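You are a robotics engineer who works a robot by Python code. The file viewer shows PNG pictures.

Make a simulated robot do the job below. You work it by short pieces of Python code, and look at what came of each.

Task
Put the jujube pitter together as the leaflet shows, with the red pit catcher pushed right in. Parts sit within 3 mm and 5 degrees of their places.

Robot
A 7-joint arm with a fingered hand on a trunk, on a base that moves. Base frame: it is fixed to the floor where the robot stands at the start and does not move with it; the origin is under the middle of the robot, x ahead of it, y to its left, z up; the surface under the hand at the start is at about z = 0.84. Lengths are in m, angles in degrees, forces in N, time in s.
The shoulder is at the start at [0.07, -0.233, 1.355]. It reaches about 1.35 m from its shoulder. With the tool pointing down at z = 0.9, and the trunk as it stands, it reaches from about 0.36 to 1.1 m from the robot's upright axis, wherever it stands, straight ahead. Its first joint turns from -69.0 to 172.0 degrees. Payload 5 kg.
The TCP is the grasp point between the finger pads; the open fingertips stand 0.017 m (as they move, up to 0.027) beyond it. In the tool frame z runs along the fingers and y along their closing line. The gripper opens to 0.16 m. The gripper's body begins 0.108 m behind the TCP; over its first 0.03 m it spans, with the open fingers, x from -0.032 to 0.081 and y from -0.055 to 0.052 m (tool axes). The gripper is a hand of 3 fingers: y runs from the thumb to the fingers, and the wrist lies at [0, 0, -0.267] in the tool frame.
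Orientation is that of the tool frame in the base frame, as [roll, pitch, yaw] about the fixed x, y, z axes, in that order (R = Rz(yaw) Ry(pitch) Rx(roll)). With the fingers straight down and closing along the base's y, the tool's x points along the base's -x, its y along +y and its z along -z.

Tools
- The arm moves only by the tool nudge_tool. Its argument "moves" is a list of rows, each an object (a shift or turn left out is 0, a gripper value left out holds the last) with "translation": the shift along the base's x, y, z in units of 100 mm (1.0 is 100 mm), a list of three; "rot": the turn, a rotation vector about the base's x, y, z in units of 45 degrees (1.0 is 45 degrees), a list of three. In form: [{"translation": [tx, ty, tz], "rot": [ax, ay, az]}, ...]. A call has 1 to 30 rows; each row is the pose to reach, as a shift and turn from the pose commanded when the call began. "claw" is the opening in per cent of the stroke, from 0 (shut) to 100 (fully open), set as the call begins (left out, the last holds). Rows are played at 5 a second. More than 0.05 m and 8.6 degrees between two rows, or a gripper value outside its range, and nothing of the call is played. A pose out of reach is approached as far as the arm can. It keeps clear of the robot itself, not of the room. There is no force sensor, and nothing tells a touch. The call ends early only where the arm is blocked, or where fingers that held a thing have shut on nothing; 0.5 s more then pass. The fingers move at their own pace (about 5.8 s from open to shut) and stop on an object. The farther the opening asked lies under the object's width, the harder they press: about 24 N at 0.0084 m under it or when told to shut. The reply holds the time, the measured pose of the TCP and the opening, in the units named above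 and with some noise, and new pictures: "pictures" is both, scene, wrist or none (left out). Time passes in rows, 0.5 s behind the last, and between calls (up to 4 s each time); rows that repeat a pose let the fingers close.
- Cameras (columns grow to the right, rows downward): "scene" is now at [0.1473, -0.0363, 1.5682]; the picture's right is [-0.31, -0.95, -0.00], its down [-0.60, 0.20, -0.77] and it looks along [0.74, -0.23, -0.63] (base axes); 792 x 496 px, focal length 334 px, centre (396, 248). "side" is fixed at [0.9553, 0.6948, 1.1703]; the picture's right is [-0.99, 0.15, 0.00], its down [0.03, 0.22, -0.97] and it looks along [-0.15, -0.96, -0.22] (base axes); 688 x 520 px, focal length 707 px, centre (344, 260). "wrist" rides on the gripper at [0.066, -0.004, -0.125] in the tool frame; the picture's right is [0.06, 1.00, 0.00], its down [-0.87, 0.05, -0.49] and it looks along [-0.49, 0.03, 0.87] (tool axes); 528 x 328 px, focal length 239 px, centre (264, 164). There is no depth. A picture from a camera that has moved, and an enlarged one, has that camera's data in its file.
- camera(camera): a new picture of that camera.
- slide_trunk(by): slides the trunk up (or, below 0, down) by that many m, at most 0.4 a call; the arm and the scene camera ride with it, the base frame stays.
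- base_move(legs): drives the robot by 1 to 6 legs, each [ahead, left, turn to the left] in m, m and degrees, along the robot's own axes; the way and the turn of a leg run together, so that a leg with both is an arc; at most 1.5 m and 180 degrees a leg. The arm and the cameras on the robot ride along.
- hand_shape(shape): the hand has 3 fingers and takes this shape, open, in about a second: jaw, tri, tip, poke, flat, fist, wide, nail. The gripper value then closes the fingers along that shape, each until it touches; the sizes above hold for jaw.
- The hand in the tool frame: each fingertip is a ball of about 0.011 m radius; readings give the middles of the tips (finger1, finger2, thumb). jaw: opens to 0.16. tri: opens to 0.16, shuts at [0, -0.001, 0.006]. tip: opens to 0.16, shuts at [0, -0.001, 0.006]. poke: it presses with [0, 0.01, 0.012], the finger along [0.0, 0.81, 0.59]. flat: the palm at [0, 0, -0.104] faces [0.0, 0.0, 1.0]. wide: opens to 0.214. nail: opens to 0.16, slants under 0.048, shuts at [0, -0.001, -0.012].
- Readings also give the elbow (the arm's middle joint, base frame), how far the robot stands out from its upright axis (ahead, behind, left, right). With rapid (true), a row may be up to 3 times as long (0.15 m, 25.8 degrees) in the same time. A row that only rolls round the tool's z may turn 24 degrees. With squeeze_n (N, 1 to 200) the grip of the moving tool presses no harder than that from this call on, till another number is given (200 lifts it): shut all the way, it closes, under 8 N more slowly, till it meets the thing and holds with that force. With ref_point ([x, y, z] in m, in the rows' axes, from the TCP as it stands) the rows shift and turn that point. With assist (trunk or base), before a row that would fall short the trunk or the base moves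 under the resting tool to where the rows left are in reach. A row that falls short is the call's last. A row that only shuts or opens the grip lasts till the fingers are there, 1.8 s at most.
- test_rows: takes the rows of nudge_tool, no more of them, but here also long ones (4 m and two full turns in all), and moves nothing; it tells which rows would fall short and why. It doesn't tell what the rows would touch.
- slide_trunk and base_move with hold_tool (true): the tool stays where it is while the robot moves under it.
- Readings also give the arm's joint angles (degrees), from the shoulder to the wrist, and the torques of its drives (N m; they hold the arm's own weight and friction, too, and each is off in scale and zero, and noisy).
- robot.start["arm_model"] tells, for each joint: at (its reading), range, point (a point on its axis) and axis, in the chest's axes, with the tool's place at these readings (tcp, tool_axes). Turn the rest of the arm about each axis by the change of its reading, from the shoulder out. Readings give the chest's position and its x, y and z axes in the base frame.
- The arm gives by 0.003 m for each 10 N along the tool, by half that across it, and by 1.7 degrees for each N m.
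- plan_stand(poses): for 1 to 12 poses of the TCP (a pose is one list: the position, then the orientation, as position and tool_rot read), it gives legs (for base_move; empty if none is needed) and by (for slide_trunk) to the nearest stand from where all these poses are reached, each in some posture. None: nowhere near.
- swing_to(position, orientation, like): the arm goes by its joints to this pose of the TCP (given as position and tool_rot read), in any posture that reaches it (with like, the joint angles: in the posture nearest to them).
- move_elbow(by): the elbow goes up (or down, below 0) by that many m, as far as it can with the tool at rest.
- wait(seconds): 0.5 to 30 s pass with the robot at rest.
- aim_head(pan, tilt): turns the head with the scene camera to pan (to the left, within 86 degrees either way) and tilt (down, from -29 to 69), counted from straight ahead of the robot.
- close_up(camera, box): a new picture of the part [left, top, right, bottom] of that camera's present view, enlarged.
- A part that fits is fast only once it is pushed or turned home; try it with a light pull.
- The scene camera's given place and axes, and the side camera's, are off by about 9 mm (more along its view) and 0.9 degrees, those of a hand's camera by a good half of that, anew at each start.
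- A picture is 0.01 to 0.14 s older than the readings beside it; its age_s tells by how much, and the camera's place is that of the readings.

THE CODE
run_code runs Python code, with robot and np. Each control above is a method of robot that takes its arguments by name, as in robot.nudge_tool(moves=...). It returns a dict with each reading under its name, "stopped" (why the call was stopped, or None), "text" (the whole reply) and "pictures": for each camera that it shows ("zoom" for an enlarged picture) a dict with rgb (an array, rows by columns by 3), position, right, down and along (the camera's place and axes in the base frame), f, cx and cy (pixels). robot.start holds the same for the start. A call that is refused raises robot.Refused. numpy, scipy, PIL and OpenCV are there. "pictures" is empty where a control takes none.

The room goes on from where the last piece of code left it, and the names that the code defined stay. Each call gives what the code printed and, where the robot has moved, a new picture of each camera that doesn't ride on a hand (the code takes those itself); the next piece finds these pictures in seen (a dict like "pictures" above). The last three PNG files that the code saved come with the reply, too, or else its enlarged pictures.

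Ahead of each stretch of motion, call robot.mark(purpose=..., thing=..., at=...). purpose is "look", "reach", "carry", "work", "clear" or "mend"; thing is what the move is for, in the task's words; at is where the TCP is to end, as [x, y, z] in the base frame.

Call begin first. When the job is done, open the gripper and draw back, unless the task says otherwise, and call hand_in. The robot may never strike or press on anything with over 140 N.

Request:
begin()

```text
The code runs in /workdir/runs/start0.
t: 0.0
position: [0.6427, -0.2865, 1.0841]
tool_rot: [179.9, 0.0, -179.9]
width: 0.1598
shape: jaw
fingertips: [[0.0151, 0.0902, 0.0071], [-0.0153, 0.0899, 0.0071], [0.0007, -0.092, 0.0055]]
joint angles: [111.8, 51.5, -106.4, 121.8, -83.8, 11.6, 69.0]
joint torques: [39.95, -10.79, 15.44, -2.07, -0.17, -0.37, -1.16]
elbow: [0.4223, -0.6504, 1.4836]
trunk travel left (down, up): [-0.745, 0.195]
robot x, y, heading: [0.0039, -0.0047, -0.1]
stands out: [0.698, 0.28, 0.28, 0.745]
chest position: [0.0052, -0.0054, 1.3553]
chest axes: [[1.0, 0.0, -0.004], [0.0, 1.0, 0.0046], [0.004, -0.0046, 1.0]]
head pan, tilt: [-17.8, 39.0]
at 0 s; pictures: scene, side
```

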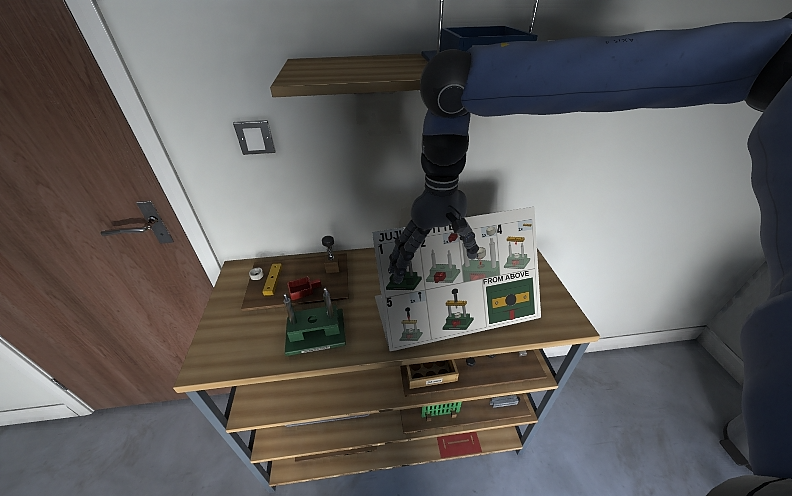

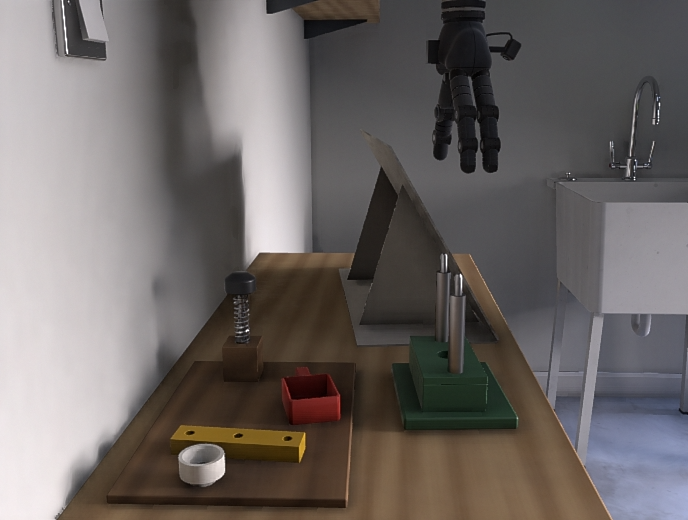

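```python
from PIL import Image
import cv2
def save(p, name, s=1):
    im = Image.fromarray(p['rgb'].astype(np.uint8))
    if s!=1: im = im.resize((int(im.width*s), int(im.height*s)), Image.LANCZOS)
    im.save(name)
print({k:v for k,v in robot.start.items() if k not in ('pictures',)})
r=robot.close_up(camera='scene', box=[365,195,555,360]); save(r['pictures']['zoom'],'a.png'); print(r['pictures']['zoom']['rgb'].shape)
r=robot.close_up(camera='scene', box=[230,225,380,365]); save(r['pictures']['zoom'],'b.png')
r=robot.camera(camera='wrist'); save(r['pictures']['wrist'],'c.png',2)
print({k:v for k,v in r['pictures']['wrist'].items() if k!='rgb'})
```

```text
{'stopped': None, 'text': 't: 0.0\nposition: [0.6427, -0.2865, 1.0841]\ntool_rot: [179.9, 0.0, -179.9]\nwidth: 0.1598\nshape: jaw\nfingertips: [[0.0151, 0.0902, 0.0071], [-0.0153, 0.0899, 0.0071], [0.0007, -0.092, 0.0055]]\njoint angles: [111.8, 51.5, -106.4, 121.8, -83.8, 11.6, 69.0]\njoint torques: [39.95, -10.79, 15.44, -2.07, -0.17, -0.37, -1.16]\nelbow: [0.4223, -0.6504, 1.4836]\ntrunk travel left (down, up): [-0.745, 0.195]\nrobot x, y, heading: [0.0039, -0.0047, -0.1]\nstands out: [0.698, 0.28, 0.28, 0.745]\nchest position: [0.0052, -0.0054, 1.3553]\nchest axes: [[1.0, 0.0, -0.004], [0.0, 1.0, 0.0046], [0.004, -0.0046, 1.0]]\nhead pan, tilt: [-17.8, 39.0]', 't': 0.0, 'position': [0.6427, -0.2865, 1.0841], 'tool_rot': [179.9, 0.0, -179.9], 'width': 0.1598, 'shape': 'jaw', 'fingertips': [[0.0151, 0.0902, 0.0071], [-0.0153, 0.0899, 0.0071], [0.0007, -0.092, 0.0055]], 'joint angles': [111.8, 51.5, -106.4, 121.8, -83.8, 11.6, 69.0], 'joint torques': [39.95, -10.79, 15.44, -2.07, -0.17, -0.37, -1.16], 'elbow': [0.4223, -0.6504, 1.4836], 'trunk travel left (down, up)': [-0.745, 0.195], 'robot x, y, heading': [0.0039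, -0.0047, -0.1], 'stands out': [0.698, 0.28, 0.28, 0.745], 'chest position': [0.0052, -0.0054, 1.3553], 'chest axes': [[1.0, 0.0, -0.004], [0.0, 1.0, 0.0046], [0.004, -0.0046, 1.0]], 'head pan, tilt': [-17.8, 39.0], 'arm_model': {'at': [111.78, 51.5, -106.39, 121.77, -83.82, 11.59, 68.96], 'range': [[-66.0, 170.0], [-23.0, 147.0], [-147.0, 147.0], [2.0, 144.0], [-84.0, 84.0], [-115.0, 115.0], [-172.0, 172.0]], 'point': [[0.0646, -0.1391, 0.0014], [0.0646, -0.227, 0.0018], [0.1618, -0.3587, 0.0417], [0.419, -0.6434, 0.1355], [0.6136, -0.2667, 0.0966], [0.6319, -0.2742, 0.0045], [0.6323, -0.2746, -0.0505]], 'axis': [[0.0, -1.0, 0.0046], [0.3747, -0.0042, -0.9271], [0.5772, -0.7815, 0.2368], [-0.1547, 0.1801, 0.9714], [0.9129, -0.3499, 0.2102], [0.3589, 0.9334, -0.005], [0.0071, -0.0081, -0.9999]], 'slides': [False, False, False, False, False, False, False], 'tcp': [0.6338, -0.2764, -0.2622], 'tool_axes': [[-1.0, -0.0001, -0.0071], [0.0, 1.0, -0.0081], [0.0071, -0.0081, -0.9999]]}}
(496, 792, 3)
{'position': array([ 0.5773, -0.2922,  1.2082]), 'right': array([-0.0639,  0.998 ,  0.0012]), 'down': array([0.8693, 0.0551, 0.4911]), 'along': array([ 0.4901,  0.0325, -0.8711]), 'f': 239.2, 'cx': 264.0, 'cy': 164.0, 'age_s': 0.048}
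at 0 s; pictures: a.png, b.png, c.png
```

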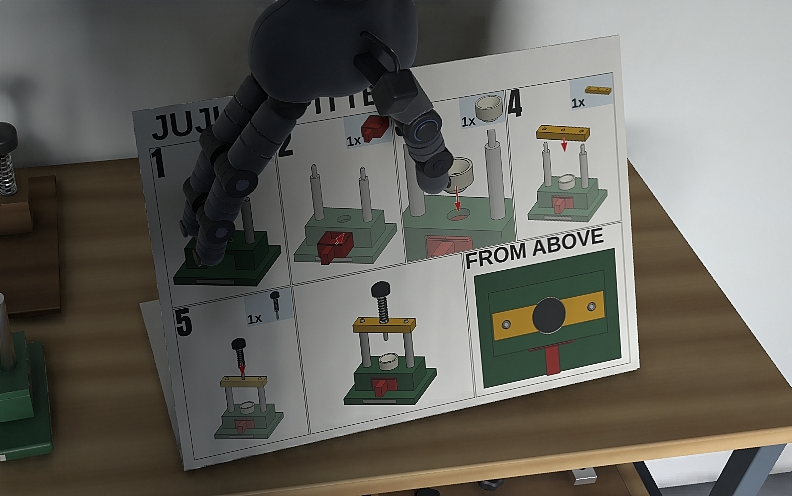

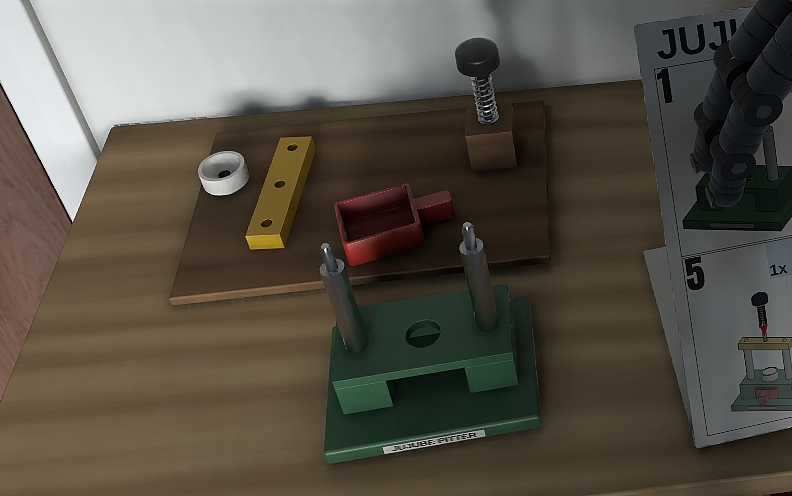

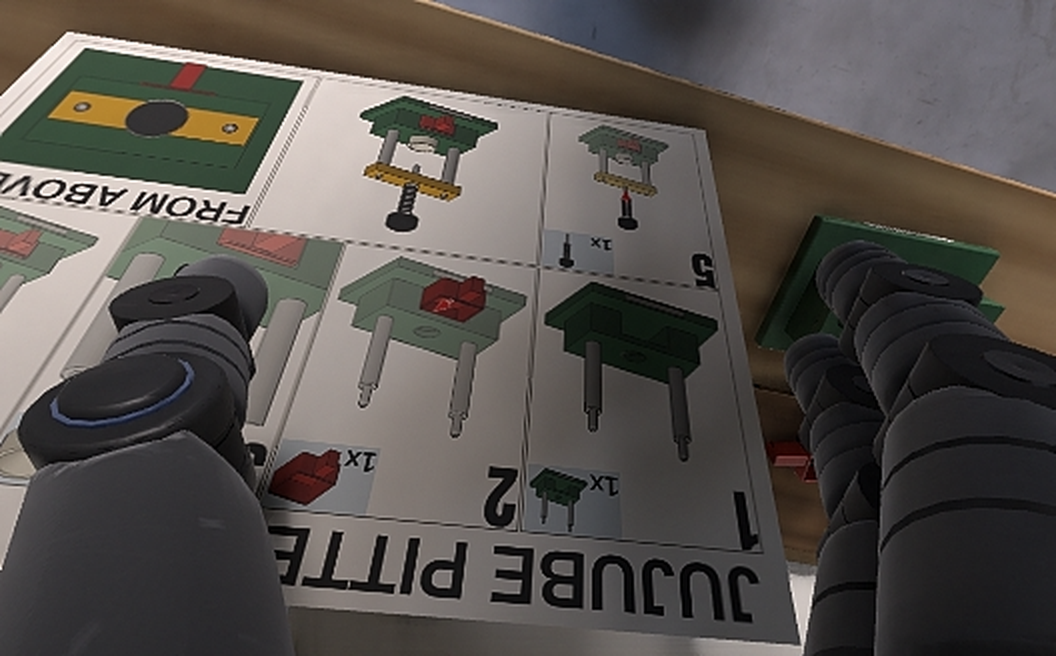

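```python
r=robot.close_up(camera='scene', box=[425,210,535,290]); save(r['pictures']['zoom'],'a.png',1.5)
r=robot.close_up(camera='scene', box=[425,270,540,345]); save(r['pictures']['zoom'],'b.png',1.5)
r=robot.close_up(camera='wrist', box=[130,30,300,270]); p=r['pictures']['zoom']; Image.fromarray(p['rgb'][::-1,::-1]).resize((p['rgb'].shape[1]*2,p['rgb'].shape[0]*2),Image.LANCZOS).save('c.png')
print({k:v for k,v in p.items() if k!='rgb'}, p['rgb'].shape)
```

```text
{'position': array([ 0.5773, -0.2922,  1.2082]), 'right': array([-0.0639,  0.998 ,  0.0012]), 'down': array([0.8693, 0.0551, 0.4911]), 'along': array([ 0.4901,  0.0325, -0.8711]), 'f': 327.0, 'cx': 331.0, 'cy': 183.1, 'age_s': 0.048} (328, 528, 3)
at 0 s; pictures: a.png, b.png, c.png
```

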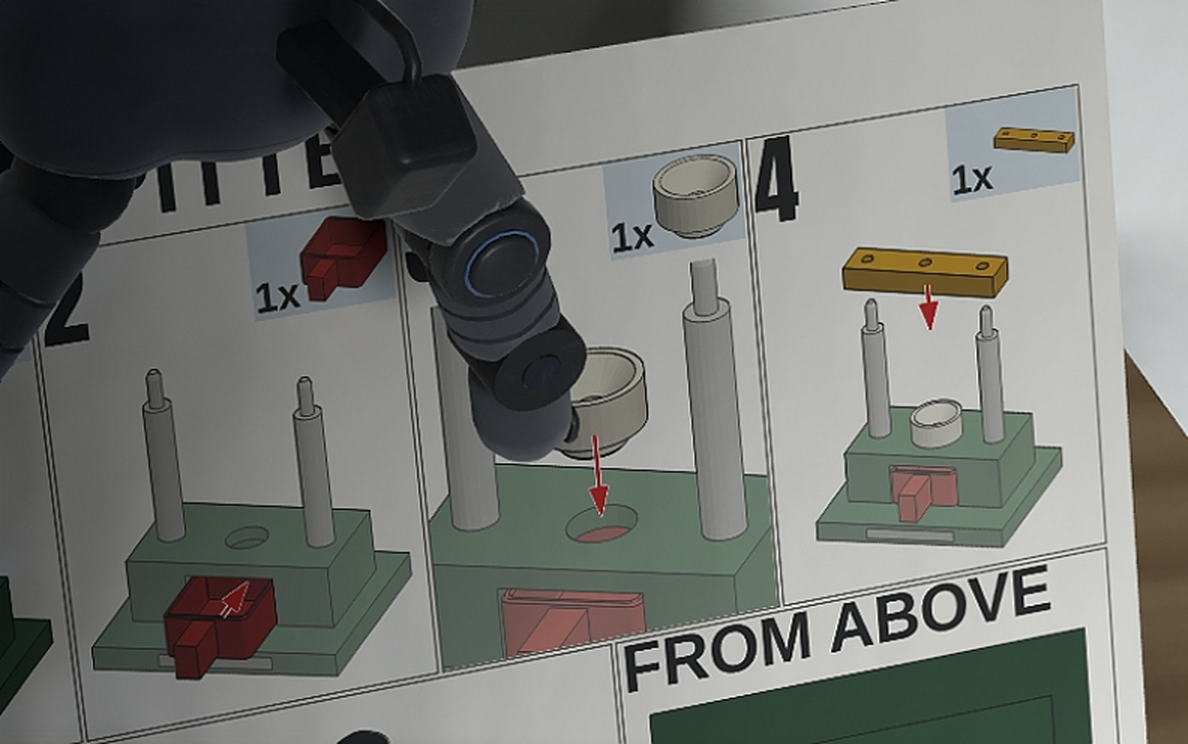

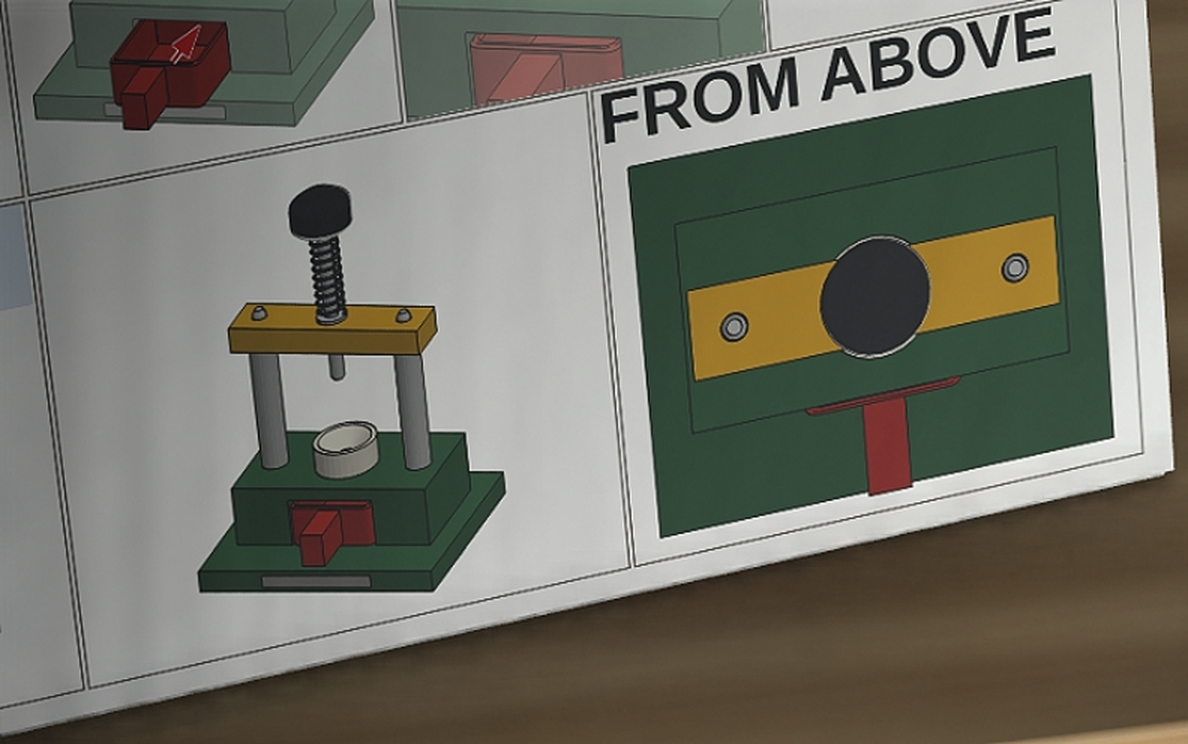

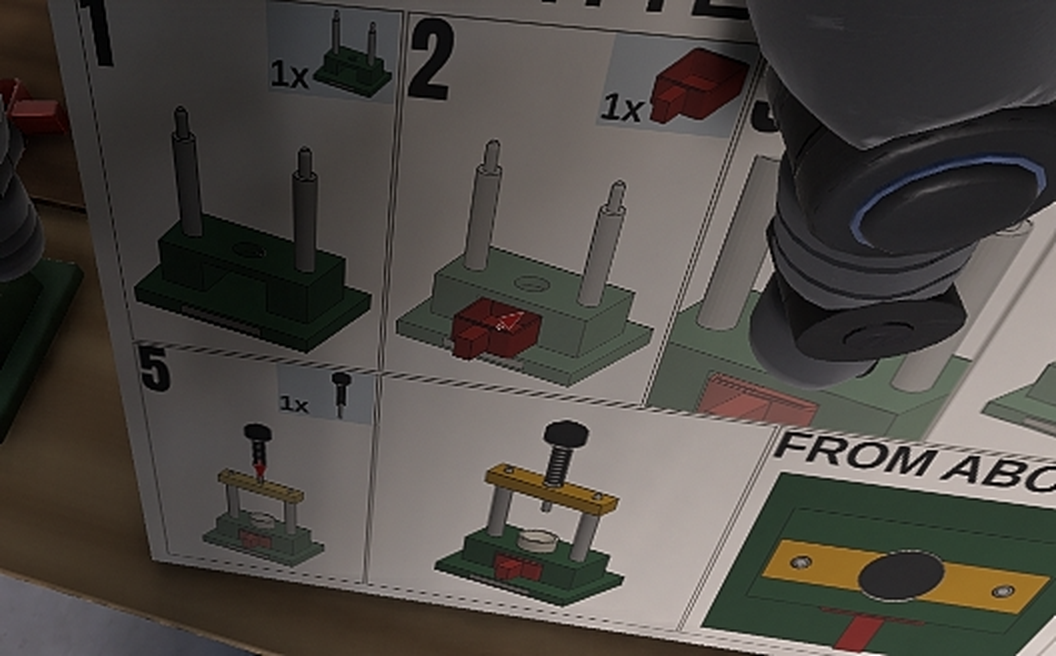

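```python
Z={}
def zoom(name,cam,box,s=1.5):
    r=robot.close_up(camera=cam, box=box); p=r['pictures']['zoom']; Z[name]=p; save(p,name+'.png',s)
    print(name,{k:(np.round(v,4).tolist() if k!='rgb' else v.shape) for k,v in p.items()})
    return p
zoom('s1','side',[370,240,540,440],1)
zoom('s2','side',[150,350,360,510],1)
zoom('s3','side',[180,255,350,395],1)
```

```text
s1 {'position': [0.9553, 0.6948, 1.1703], 'right': [-0.9887, 0.1502, 0.0], 'down': [0.0336, 0.2211, -0.9747], 'along': [-0.1464, -0.9636, -0.2236], 'f': 1837.5, 'cx': 55.4, 'cy': 52.0, 'age_s': 0.034, 'rgb': (520, 688, 3)}
s2 {'position': [0.9553, 0.6948, 1.1703], 'right': [-0.9887, 0.1502, 0.0], 'down': [0.0336, 0.2211, -0.9747], 'along': [-0.1464, -0.9636, -0.2236], 'f': 2296.8, 'cx': 633.2, 'cy': -292.5, 'age_s': 0.034, 'rgb': (520, 688, 3)}
s3 {'position': [0.9553, 0.6948, 1.1703], 'right': [-0.9887, 0.1502, 0.0], 'down': [0.0336, 0.2211, -0.9747], 'along': [-0.1464, -0.9636, -0.2236], 'f': 2625.0, 'cx': 637.4, 'cy': 18.6, 'age_s': 0.034, 'rgb': (520, 688, 3)}
at 0 s; pictures: s1.png, s2.png, s3.png
```

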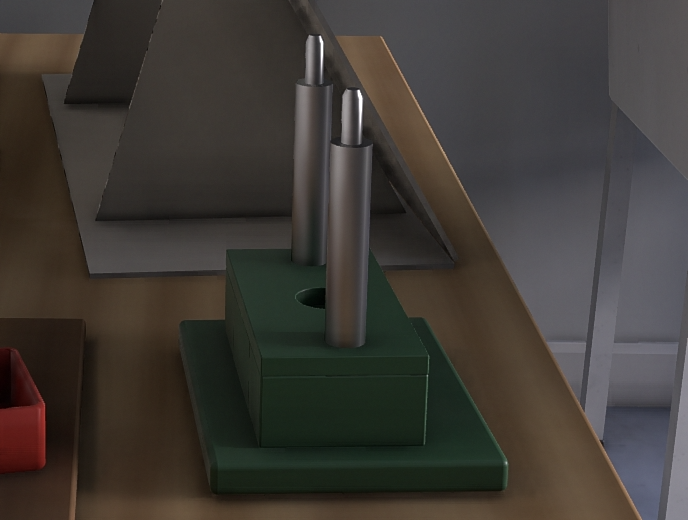

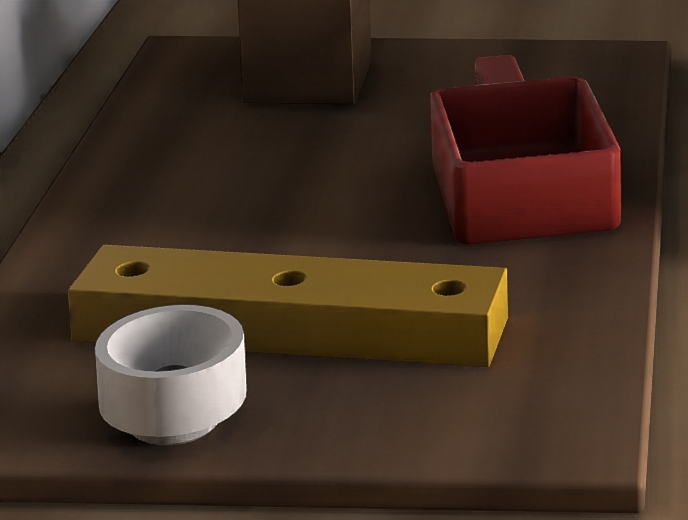

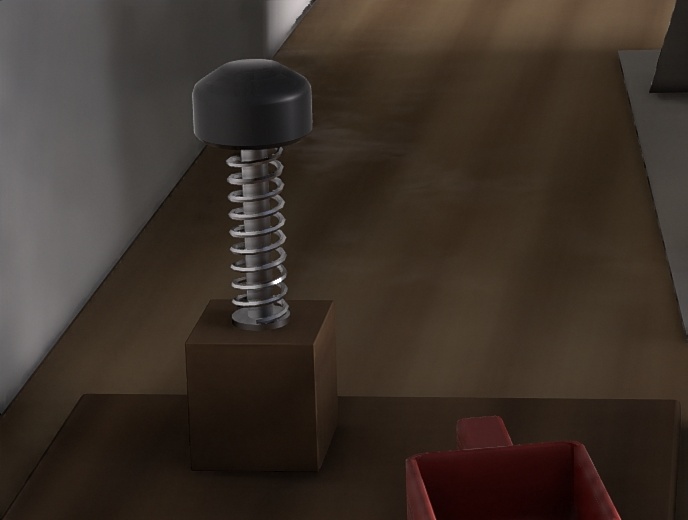

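```python
zoom('h1','scene',[250,278,382,360],1.5)
zoom('h2','scene',[225,245,335,313],1.5)
zoom('h3','scene',[270,230,380,300],1.5)
```

```text
h1 {'position': [0.1473, -0.0363, 1.5682], 'right': [-0.3054, -0.9522, -0.0031], 'down': [-0.6021, 0.1957, -0.7741], 'along': [0.7377, -0.2345, -0.6331], 'f': 2003.8, 'cx': 876.0, 'cy': -178.0, 'age_s': 0.025, 'rgb': (496, 792, 3)}
h2 {'position': [0.1473, -0.0363, 1.5682], 'right': [-0.3054, -0.9522, -0.0031], 'down': [-0.6021, 0.1957, -0.7741], 'along': [0.7377, -0.2345, -0.6331], 'f': 2404.6, 'cx': 1231.2, 'cy': 24.8, 'age_s': 0.025, 'rgb': (496, 792, 3)}
h3 {'position': [0.1473, -0.0363, 1.5682], 'right': [-0.3054, -0.9522, -0.0031], 'down': [-0.6021, 0.1957, -0.7741], 'along': [0.7377, -0.2345, -0.6331], 'f': 2366.4, 'cx': 899.1, 'cy': 127.5, 'age_s': 0.025, 'rgb': (496, 792, 3)}
at 0 s; pictures: h1.png, h2.png, h3.png
```

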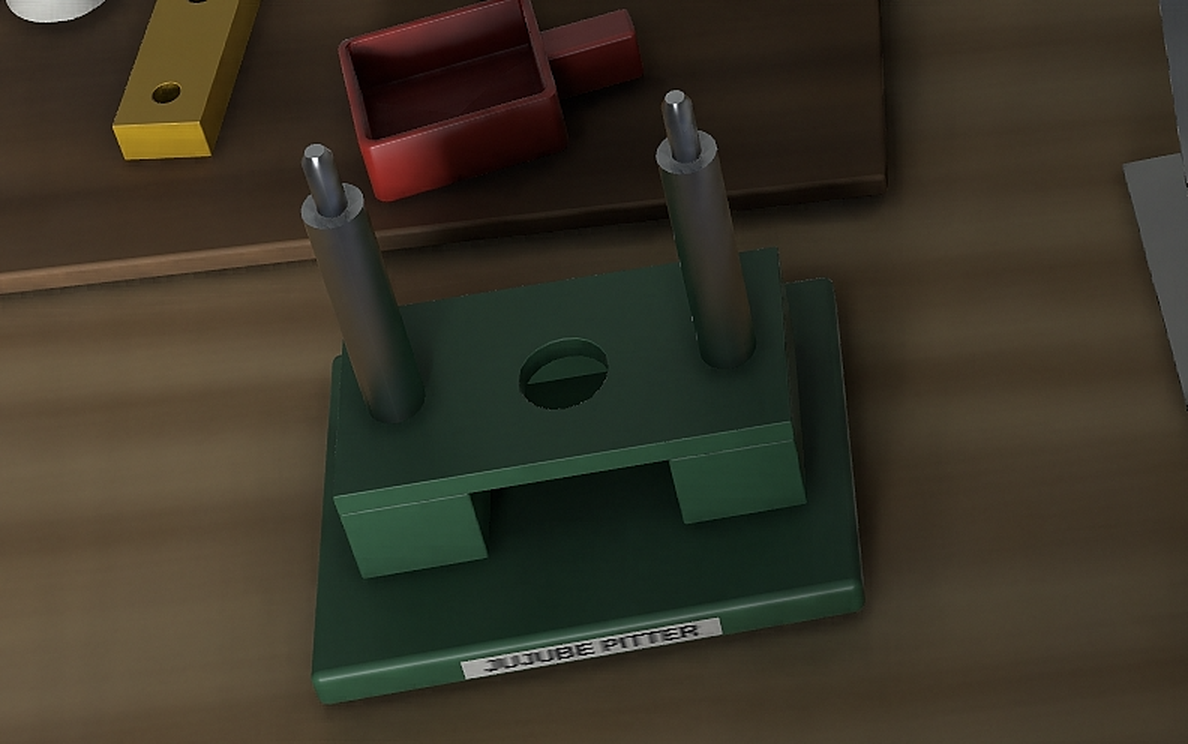

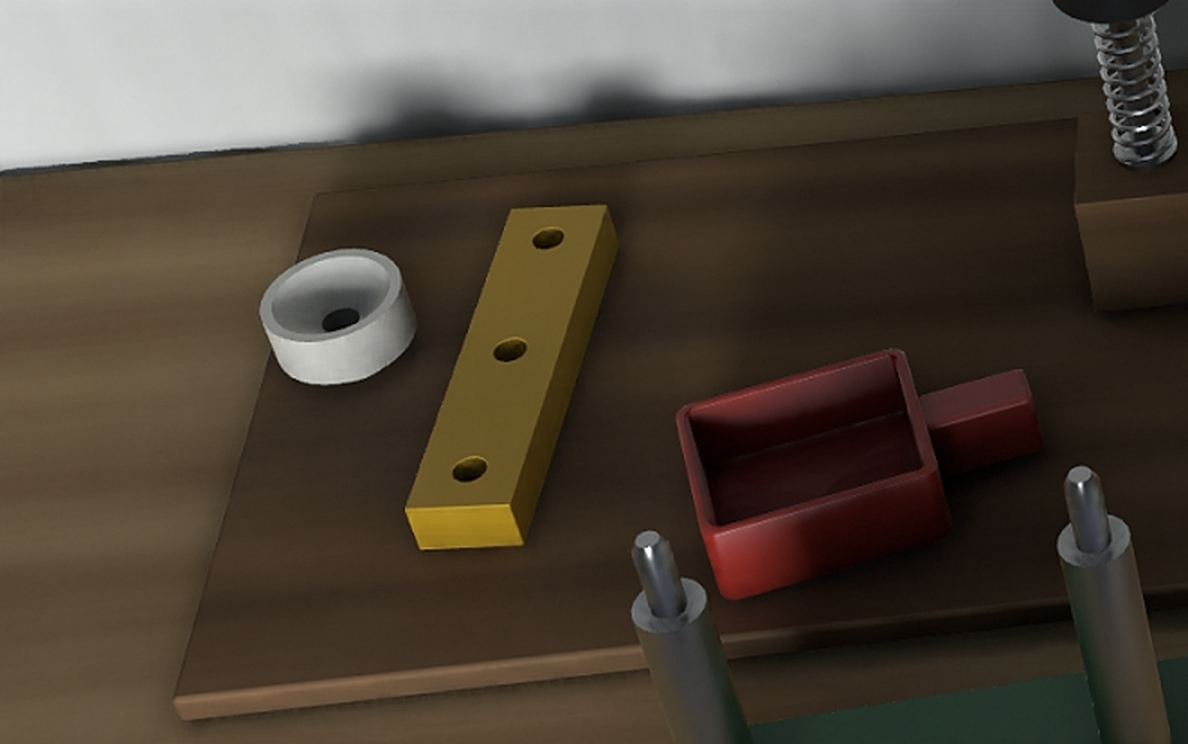

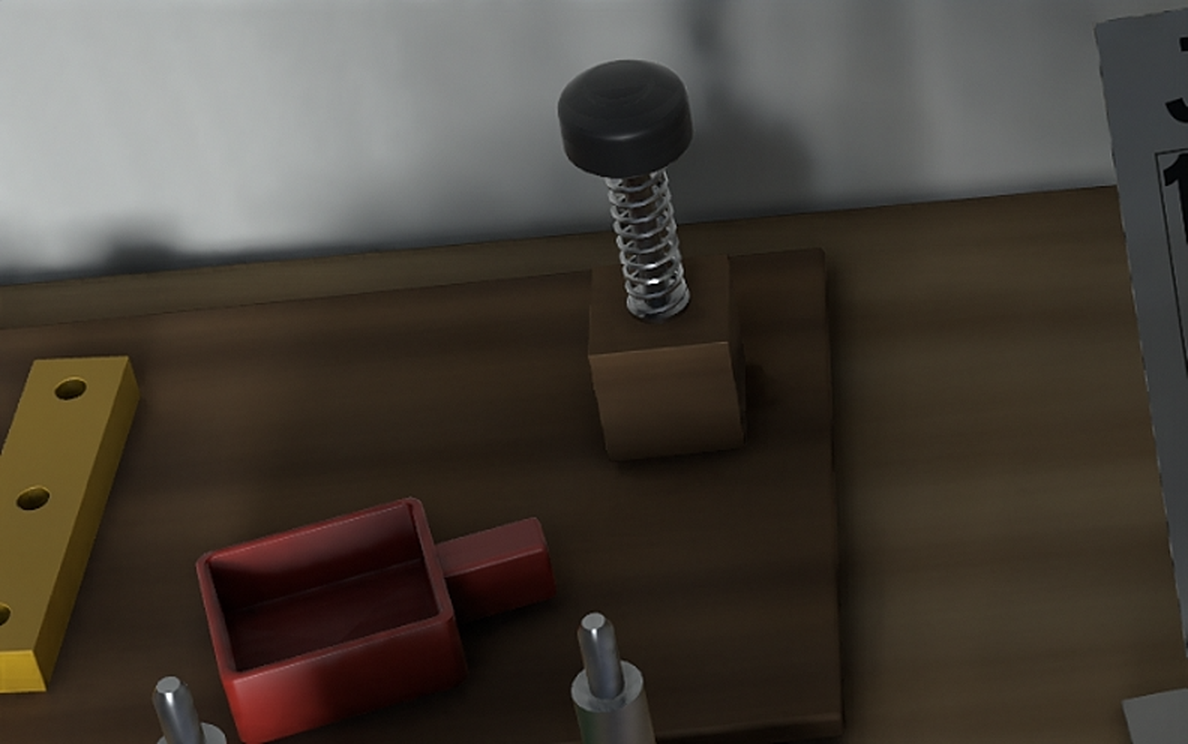

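```python
from scipy.spatial.transform import Rotation as Rot
from scipy.optimize import least_squares
def ray(p,u,v,s=1):
    u=u/s; v=v/s
    d=np.array(p['along'])+np.array(p['right'])*(u-p['cx'])/p['f']+np.array(p['down'])*(v-p['cy'])/p['f']
    return np.array(p['position']),d/np.linalg.norm(d)
def proj(p,X,s=1):
    d=np.array(X)-np.array(p['position']); z=d@np.array(p['along'])
    return s*np.stack([p['cx']+p['f']*(d@np.array(p['right']))/z,p['cy']+p['f']*(d@np.array(p['down']))/z],-1)
def tri(*rays):
    A=np.zeros((3,3));b=np.zeros(3)
    for o,d in rays:
        M=np.eye(3)-np.outer(d,d);A+=M;b+=M@o
    X=np.linalg.solve(A,b)
    return X,[np.linalg.norm(np.cross(X-o,d)) for o,d in rays]
def onz(r,z):
    o,d=r; return o+d*(z-o[2])/d[2]
np.set_printoptions(precision=4,suppress=True,linewidth=150)
pts={
'pinL':[('h1',316,151,1.5),('s1',352,90,1)],
'pinR':[('h1',675,97,1.5),('s1',315,36,1)],
'hole':[('h1',563.5,373,1.5),('s1',322,298,1)],
'topFL':[('h1',334,497,1.5),('s1',428,356,1)],
'topBR':[('h1',778,248,1.5),('s1',227,250,1)],
'botFL':[('h1',363,578,1.5),('s1',425,445,1)],
'y1':[('h2',548,238,1.5),('s2',132,269,1)],
'y2':[('h2',510,349,1.5),('s2',289,278,1)],
'y3':[('h2',469.5,468.5,1.5),('s2',448.5,288,1)],
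'yNL':[('h2',405,508,1.5),('s2',488,314,1)],
'yNR':[('h2',510,504,1.5),('s2',507,268,1)],
'yFL':[('h2',511,209,1.5),('s2',69,290,1)],
'yFR':[('h2',607,205,1.5),('s2',104,245,1)],
'yNLb':[('h2',420,549,1.5),('s2',489,366,1)],
'cup':[('h2',331,295,1.5),('s2',170,341,1)],
'blkNL':[('h3',588,355,1.5),('s3',314,345,1)],
'blkNR':[('h3',727,342,1.5),('s3',334,301,1)],
'brdNL':[('h2',174,698,1.5),('s2',644,487,1)],
'brdNR':[('h3',841,714,1.5),('s2',668,42,1)],
'brdFR':[('h3',822,249,1.5),('s2',148,37,1)],
'hndF':[('h2',1021,369,1.5),('s2',476,58,1)],
'hndN':[('h2',1031,402,1.5),('s2',513,55,1)],
}
for k,v in pts.items():
    X,e=tri(*[ray(Z[n],u,w,s) for n,u,w,s in v]); print(k,X,np.round(e[0],4))
zoom('f1','scene',[380,205,500,290],1.5)
zoom('f2','side',[410,90,525,180],1)
```

```text
pinL [0.7387 0.0461 0.9968] 0.006
pinR [ 0.7271 -0.0447  0.998 ] 0.0051
hole [ 0.7327 -0.0008  0.8959] 0.006
topFL [0.7097 0.0634 0.895 ] 0.0059
topBR [ 0.7583 -0.0657  0.8965] 0.005
botFL [0.7092 0.063  0.8581] 0.0056
y1 [1.0017 0.0866 0.8671] 0.0059
y2 [0.9578 0.0983 0.8668] 0.0061
y3 [0.9138 0.11   0.8663] 0.0063
yNL [0.9042 0.1266 0.8662] 0.0064
yNR [0.8966 0.1    0.8662] 0.0061
yFL [1.0183 0.0965 0.8669] 0.0059
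yFR [1.0109 0.0697 0.8671] 0.0057
yNLb [0.904  0.1265 0.8505] 0.0065
cup [0.988  0.1443 0.8742] 0.0064
blkNL [ 0.9363 -0.0593  0.8941] 0.0046
blkNR [ 0.9289 -0.098   0.8946] 0.0045
brdNL [0.8707 0.188  0.8485] 0.0063
brdNR [ 0.8174 -0.1049  0.8521] 0.0045
brdFR [ 1.011  -0.1376  0.8528] 0.0042
hndF [ 0.8945 -0.0365  0.8763] 0.0053
hndN [ 0.8815 -0.0375  0.876 ] 0.0057
f1 {'position': [0.1473, -0.0363, 1.5682], 'right': [-0.3054, -0.9522, -0.0031], 'down': [-0.6021, 0.1957, -0.7741], 'along': [0.7377, -0.2345, -0.6331], 'f': 1948.8, 'cx': 139.2, 'cy': 250.9, 'age_s': 0.025, 'rgb': (496, 792, 3)}
f2 {'position': [0.9553, 0.6948, 1.1703], 'right': [-0.9887, 0.1502, 0.0], 'down': [0.0336, 0.2211, -0.9747], 'along': [-0.1464, -0.9636, -0.2236], 'f': 4083.3, 'cx': -369.6, 'cy': 982.2, 'age_s': 0.034, 'rgb': (520, 688, 3)}
at 0 s; pictures: f1.png, f2.png
```

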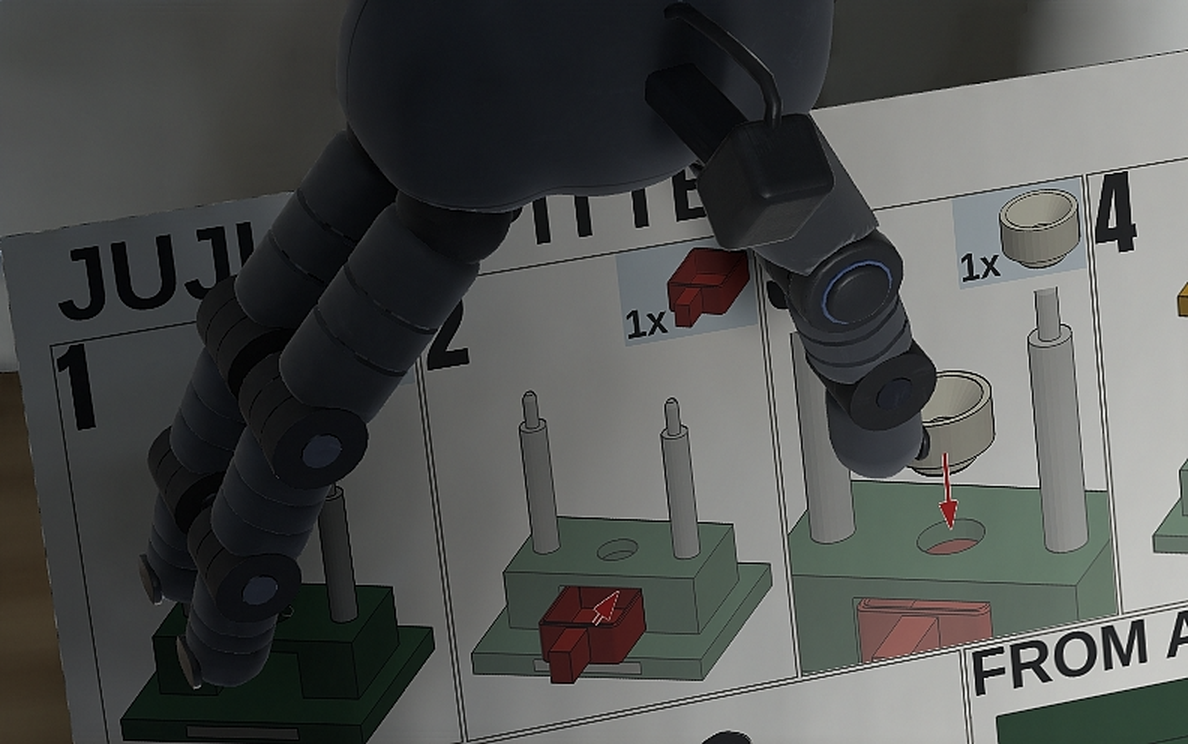

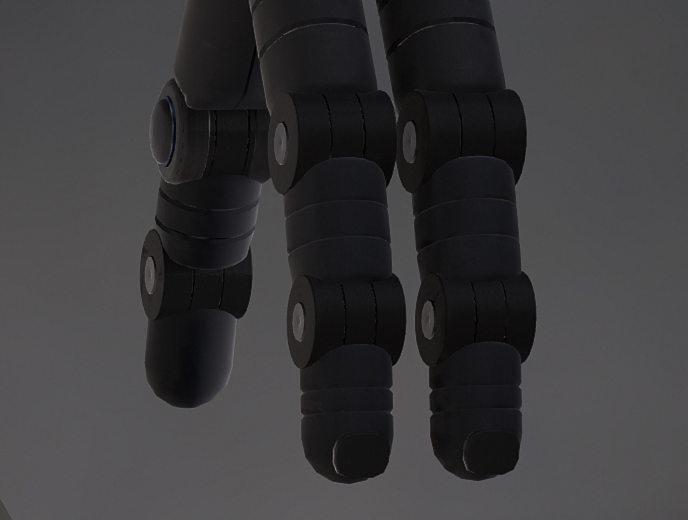

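```python
CAMOF={}
for n in Z: CAMOF[n]='side' if abs(Z[n]['position'][1]-0.6948)<1e-3 else 'scene'
def Rtool(r): return Rot.from_euler('xyz',r['tool_rot'],degrees=True).as_matrix()
def tips(r): return np.array(r['position'])+np.array(r['fingertips'])@Rtool(r).T
def corr(p,e):
    R=np.stack([p['right'],p['down'],p['along']],1); U,_,Vt=np.linalg.svd(R); R=U@Vt
    R2=R@Rot.from_rotvec(e[3:6]).as_matrix()
    q=dict(p); q['position']=np.array(p['position'])+R@e[:3]; q['right'],q['down'],q['along']=R2.T
    return q
T0=tips(robot.start)
known=[('f2',475,435,1,T0[0]),('f2',345,438,1,T0[1]),('f2',188,365,1,T0[2]),('f1',228,643,1.5,T0[0]),('f1',875,432,1.5,T0[2])]
for n,u,v,s,X in known: print(n,(u,v),proj(Z[n],X,s))
levels=[['pinL','pinR'],['hole','topFL','topBR'],['y1','y2','y3','yNL','yNR','yFL','yFR'],['brdNL','brdNR','brdFR'],['blkNL','blkNR']]
verts=[('topFL','botFL'),('yNL','yNLb')]
CI={'scene':0,'side':1,'wrist':2}
def BA(pts,known,levels,verts,verbose=True):
    names=list(pts); 
    X0=np.array([tri(*[ray(Z[n],u,w,s) for n,u,w,s in pts[k]])[0] for k in names])
    def res(x):
        E=x[:18].reshape(3,6); P=dict(zip(names,x[18:].reshape(-1,3)))
        used={o[0] for k in names for o in pts[k]}|{o[0] for o in known}
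        C={n:corr(Z[n],E[CI[CAMOF[n]]]) for n in used}
        r=[]
        for k in names:
            for n,u,v,s in pts[k]:
                o,d=ray(C[n],u,v,s); r+=list(np.cross(P[k]-o,d)/0.0004)
        for n,u,v,s,X in known:
            o,d=ray(C[n],u,v,s); r+=list(np.cross(X-o,d)/0.001)
        for L in levels:
            z=np.array([P[k][2] for k in L]); r+=list((z-z.mean())/0.0003)
        for a,b in verts: r+=list((P[a]-P[b])[:2]/0.0003)
        for i,sc in enumerate([1,1,0.55]):
            r+=list(E[i,:3]/(sc*np.array([0.005,0.005,0.008])))+list(E[i,3:]/np.radians(0.55*sc))
        return np.array(r)
    s=least_squares(res,np.r_[np.zeros(18),X0.ravel()],loss='soft_l1',f_scale=2,x_scale=0.01)
    E=s.x[:18].reshape(3,6); P=dict(zip(names,s.x[18:].reshape(-1,3)))
    if verbose:
        print('cost',s.cost); print(E[:,:3],np.degrees(E[:,3:]))
        for k in names:
            print(k,P[k],[round(1000*np.linalg.norm(np.cross(P[k]-o,d)),1) for o,d in [ray(corr(Z[n],E[CI[CAMOF[n]]]),u,v,s_) for n,u,v,s_ in pts[k]]])
        for n,u,v,s_,X in known:
            o,d=ray(corr(Z[n],E[CI[CAMOF[n]]]),u,v,s_); print(n,round(1000*np.linalg.norm(np.cross(X-o,d)),1),end='; ')
    return E,P
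E,P=BA(pts,known,levels,verts)
def C(n): return corr(Z[n],E[CI[CAMOF[n]]])
sc=corr(robot.start['pictures']['scene'],E[0]); sd=corr(robot.start['pictures']['side'],E[1])
print()
zt=P['brdNL'][2]-0.008
for uv in [(224,261),(174,389),(599,338),(370,249)]: print('table',onz(ray(sc,*uv),zt))
for z in [1.2,1.25,1.3,1.35]:
    print(z,[onz(ray(sc,*uv),z) for uv in [(288,59),(271,88),(420,81),(420,54)]])
zoom('a','side',[230,0,450,120],1); zoom('b','scene',[250,0,560,130],1)
```

```text
f2 (475, 435) [468.2215 465.9873]
f2 (345, 438) [338.9516 467.9103]
f2 (188, 365) [180.943  394.9384]
f1 (228, 643) [238.9732 624.7642]
f1 (875, 432) [890.7618 431.3074]
cost 10.216212361913005
[[ 0.0016 -0.0054  0.0033]
 [-0.0005 -0.0004 -0.0044]
 [ 0.      0.      0.    ]] [[-0.1299  0.2192  0.9884]
 [-0.4384 -0.1215  0.2354]
 [ 0.     -0.     -0.    ]]
pinL [0.7437 0.0435 0.9949] [np.float64(0.1), np.float64(0.1)]
pinR [ 0.7316 -0.0479  0.995 ] [np.float64(0.1), np.float64(0.1)]
hole [ 0.7385 -0.0022  0.8924] [np.float64(0.5), np.float64(0.5)]
topFL [0.7159 0.0632 0.8924] [np.float64(0.1), np.float64(0.2)]
topBR [ 0.7636 -0.0682  0.8924] [np.float64(0.0), np.float64(0.0)]
botFL [0.7158 0.0632 0.8552] [np.float64(0.0), np.float64(0.2)]
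y1 [1.0098 0.0815 0.8639] [np.float64(0.0), np.float64(0.1)]
y2 [0.9654 0.0941 0.864 ] [np.float64(0.0), np.float64(0.1)]
y3 [0.921  0.1068 0.8639] [np.float64(0.0), np.float64(0.0)]
yNL [0.9114 0.1238 0.8639] [np.float64(0.0), np.float64(0.1)]
yNR [0.9036 0.097  0.8638] [np.float64(0.1), np.float64(0.2)]
yFL [1.0266 0.0912 0.8639] [np.float64(0.0), np.float64(0.0)]
yFR [1.0189 0.0643 0.8639] [np.float64(0.0), np.float64(0.1)]
yNLb [0.9114 0.1239 0.8481] [np.float64(0.2), np.float64(0.1)]
cup [0.9961 0.1398 0.8718] [np.float64(0.0), np.float64(0.0)]
blkNL [ 0.9426 -0.0648  0.8901] [np.float64(0.3), np.float64(0.3)]
blkNR [ 0.935  -0.1037  0.8901] [np.float64(0.2), np.float64(0.2)]
brdNL [0.8783 0.1867 0.8471] [np.float64(0.5), np.float64(0.6)]
brdNR [ 0.823  -0.1082  0.8472] [np.float64(0.2), np.float64(0.2)]
brdFR [ 1.0182 -0.1446  0.8472] [np.float64(0.0), np.float64(0.0)]
hndF [ 0.9007 -0.0408  0.8724] [np.float64(0.2), np.float64(0.2)]
hndN [ 0.8877 -0.0416  0.8721] [np.float64(0.5), np.float64(0.5)]
f2 0.2; f2 0.1; f2 0.2; f1 0.6; f1 0.8; 
table [1.1263 0.2479 0.8391]
table [0.6859 0.3307 0.8391]
table [ 0.479  -0.6892  0.8391]
table [ 1.024  -0.2273  0.8391]
1.2 [array([ 2.4081, -0.1384,  1.2   ]), array([ 1.7804, -0.018 ,  1.2   ]), array([ 1.6529, -0.651 ,  1.2   ]), array([ 2.2491, -0.8889,  1.2   ])]
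1.25 [array([ 2.1035, -0.1251,  1.25  ]), array([ 1.5606, -0.0209,  1.25  ]), array([ 1.4503, -0.5684,  1.25  ]), array([ 1.966 , -0.7742,  1.25  ])]
1.3 [array([ 1.799 , -0.1117,  1.3   ]), array([ 1.3408, -0.0238,  1.3   ]), array([ 1.2477, -0.4859,  1.3   ]), array([ 1.683 , -0.6596,  1.3   ])]
1.35 [array([ 1.4945, -0.0984,  1.35  ]), array([ 1.121 , -0.0268,  1.35  ]), array([ 1.0452, -0.4034,  1.35  ]), array([ 1.3999, -0.5449,  1.35  ])]
a {'position': [0.9553, 0.6948, 1.1703], 'right': [-0.9887, 0.1502, 0.0], 'down': [0.0336, 0.2211, -0.9747], 'along': [-0.1464, -0.9636, -0.2236], 'f': 2210.1, 'cx': 356.5, 'cy': 813.1, 'age_s': 0.034, 'rgb': (520, 688, 3)}
b {'position': [0.1473, -0.0363, 1.5682], 'right': [-0.3054, -0.9522, -0.0031], 'down': [-0.6021, 0.1957, -0.7741], 'along': [0.7377, -0.2345, -0.6331], 'f': 853.2, 'cx': 373.0, 'cy': 633.6, 'age_s': 0.025, 'rgb': (496, 792, 3)}
at 0 s; pictures: a.png, b.png
```

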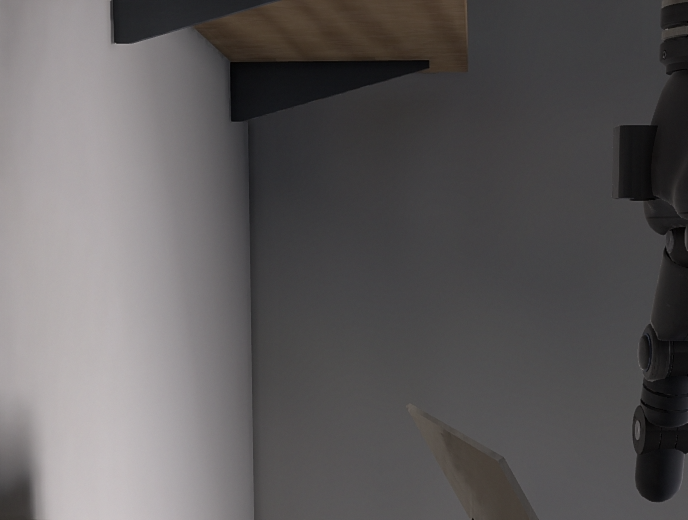

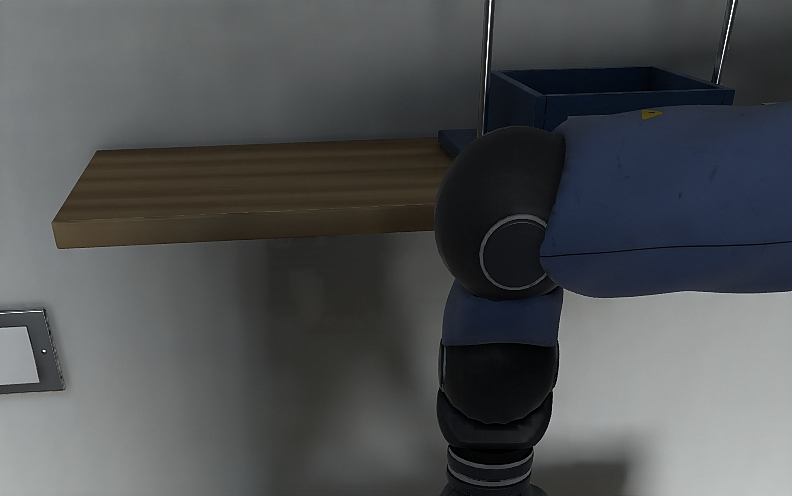

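```python
CAMOF['a']='side';CAMOF['b']='scene'
n=np.array([0.2479+0.2273,-(1.1263-1.024),0]);n/=np.linalg.norm(n); print(n)
def onplane(r,n,X):
    o,d=r; return o+d*((np.array(X)-o)@n)/(d@n)
for off in [0,0.03]:
    W=np.array([1.1263,0.2479,0])+off*n
    X=onplane(ray(C('b'),97,151),n,W); print('shelf back left',X)
    F=onz(ray(C('b'),53,222),X[2]); print('front left',F, onz(ray(C('b'),434,205),X[2]), onplane(ray(C('b'),58,248),n,F))
    X=onplane(ray(C('a'),113,43),n,W); print('bracket',X)
    print('switch',onplane(ray(sc,254,137),n,W),onplane(ray(sd,57,55),n,W))
print('switch tri',tri(ray(sc,241,154),ray(sd,62,56)))
print('leaflet TL',tri(ray(sc,373,232),ray(sd,391,146)))
print('leaflet BL',tri(ray(sc,390,351),ray(sd,498,340)))
print('leaflet TR',tri(ray(sc,534,206),ray(sd,362,130)))
# base
zt=0.8924; zp=0.8552
h1=C('h1'); s1=C('s1')
ex=np.array([0.9914,-0.1312,0]); ey=np.array([0.1312,0.9914,0]); B0=(P['pinL']+P['pinR'])/2
def loc(X): return np.array([(X-B0)@ex,(X-B0)@ey,X[2]])
for nm,uv,z in [('topFL',(334,497),zt),('topFR',(791,421),zt),('topBR',(778,248),zt),('opL',(487,557),zp),('opR',(686,523),zp),('botFR',(806,503),zp),('plFL',(313,680),zp),('plFR',(862,580),zp),('holeL',(519,381),zt),('holeR',(608,365),zt)]:
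    print(nm,loc(onz(ray(h1,*uv,1.5),z)))
for nm,uv in [('opTL',(469,494)),('opTR',(669,460)),('opL',(487,557))]:
    print(nm,loc(onplane(ray(h1,*uv,1.5),ex,P['topFL'])))
print('shoulder',tri(ray(h1,333,206,1.5),ray(s1,352,144)))
h2=C('h2'); s2=C('s2')
for nm,a,b in [('rimFarL',(679,409),(456,166)),('rimNearL',(712,535),(618,149)),('rimFarR',(901,349),(433,92)),('rimNearR',(936,472),(585,78)),('botNearL',(729,598),(618,228))]:
    print(nm,tri(ray(h2,*a,1.5),ray(s2,*b)))
zoom('d1','side',[265,355,355,430],1.5);zoom('d2','scene',[280,270,330,305],1.5); CAMOF['d1']='side';CAMOF['d2']='scene'
```

```text
[ 0.9776 -0.2105  0.    ]
shelf back left [ 1.0559 -0.0791  1.4219]
front left [ 0.8132 -0.0308  1.4219] [ 0.7594 -0.2866  1.4219] [ 0.8133 -0.0301  1.4053]
bracket [ 0.884  -0.8776  1.3333]
switch [1.0821 0.0426 1.2468] [1.0932 0.0941 1.2011]
shelf back left [ 1.0863 -0.0804  1.4169]
front left [ 0.8354 -0.0306  1.4169] [ 0.7798 -0.2949  1.4169] [ 0.8355 -0.0298  1.3997]
bracket [ 0.8757 -1.0588  1.3518]
switch [1.1134 0.0454 1.2359] [1.1089 0.0246 1.2045]
switch tri (array([1.0915, 0.0874, 1.2019]), [np.float64(0.001310094469884184), np.float64(0.001310094469883678)])
leaflet TL (array([ 0.7641, -0.1818,  1.1055]), [np.float64(0.0001300787504414648), np.float64(0.00013007875044167687)])
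leaflet BL (array([ 0.6157, -0.1687,  0.8434]), [np.float64(0.00014507521542344754), np.float64(0.00014507521542328337)])
leaflet TR (array([ 0.7291, -0.5977,  1.1059]), [np.float64(0.0021865691687086414), np.float64(0.0021865691687085625)])
topFL [-0.0302  0.0619  0.8924]
topFR [-0.0297 -0.0621  0.8924]
topBR [ 0.0344 -0.0621  0.8924]
opL [-0.0301  0.0279  0.8552]
opR [-0.0299 -0.0277  0.8552]
botFR [-0.0299 -0.0617  0.8552]
plFL [-0.0611  0.0738  0.8552]
plFR [-0.0591 -0.0755  0.8552]
holeL [-0.0001  0.0126  0.8924]
holeR [ 0.0006 -0.0122  0.8924]
opTL [-0.0302  0.0274  0.8842]
opTR [-0.0302 -0.0273  0.8847]
opL [-0.0302  0.0279  0.8553]
shoulder (array([0.7434, 0.0438, 0.9736]), [np.float64(0.000261276429784181), np.float64(0.00026127642978408355)])
rimFarL (array([0.9143, 0.0496, 0.8743]), [np.float64(0.00025028854175813877), np.float64(0.0002502885417584176)])
rimNearL (array([0.8638, 0.0451, 0.8742]), [np.float64(0.0002502012302915994), np.float64(0.0002502012302917394)])
rimFarR (array([ 0.9176, -0.0105,  0.8739]), [np.float64(0.00011325635913334711), np.float64(0.00011325635913335739)])
rimNearR (array([ 0.8667, -0.0134,  0.8742]), [np.float64(0.0001052461854967364), np.float64(0.00010524618549672879)])
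botNearL (array([0.8644, 0.0461, 0.8486]), [np.float64(0.0002801559299057777), np.float64(0.00028015592990573334)])
d1 {'position': [0.9553, 0.6948, 1.1703], 'right': [-0.9887, 0.1502, 0.0], 'down': [0.0336, 0.2211, -0.9747], 'along': [-0.1464, -0.9636, -0.2236], 'f': 4899.9, 'cx': 579.7, 'cy': -658.7, 'age_s': 0.034, 'rgb': (520, 688, 3)}
d2 {'position': [0.1473, -0.0363, 1.5682], 'right': [-0.3054, -0.9522, -0.0031], 'down': [-0.6021, 0.1957, -0.7741], 'along': [0.7377, -0.2345, -0.6331], 'f': 4732.9, 'cx': 1685.6, 'cy': -311.8, 'age_s': 0.025, 'rgb': (496, 792, 3)}
at 0 s; pictures: d1.png, d2.png
```

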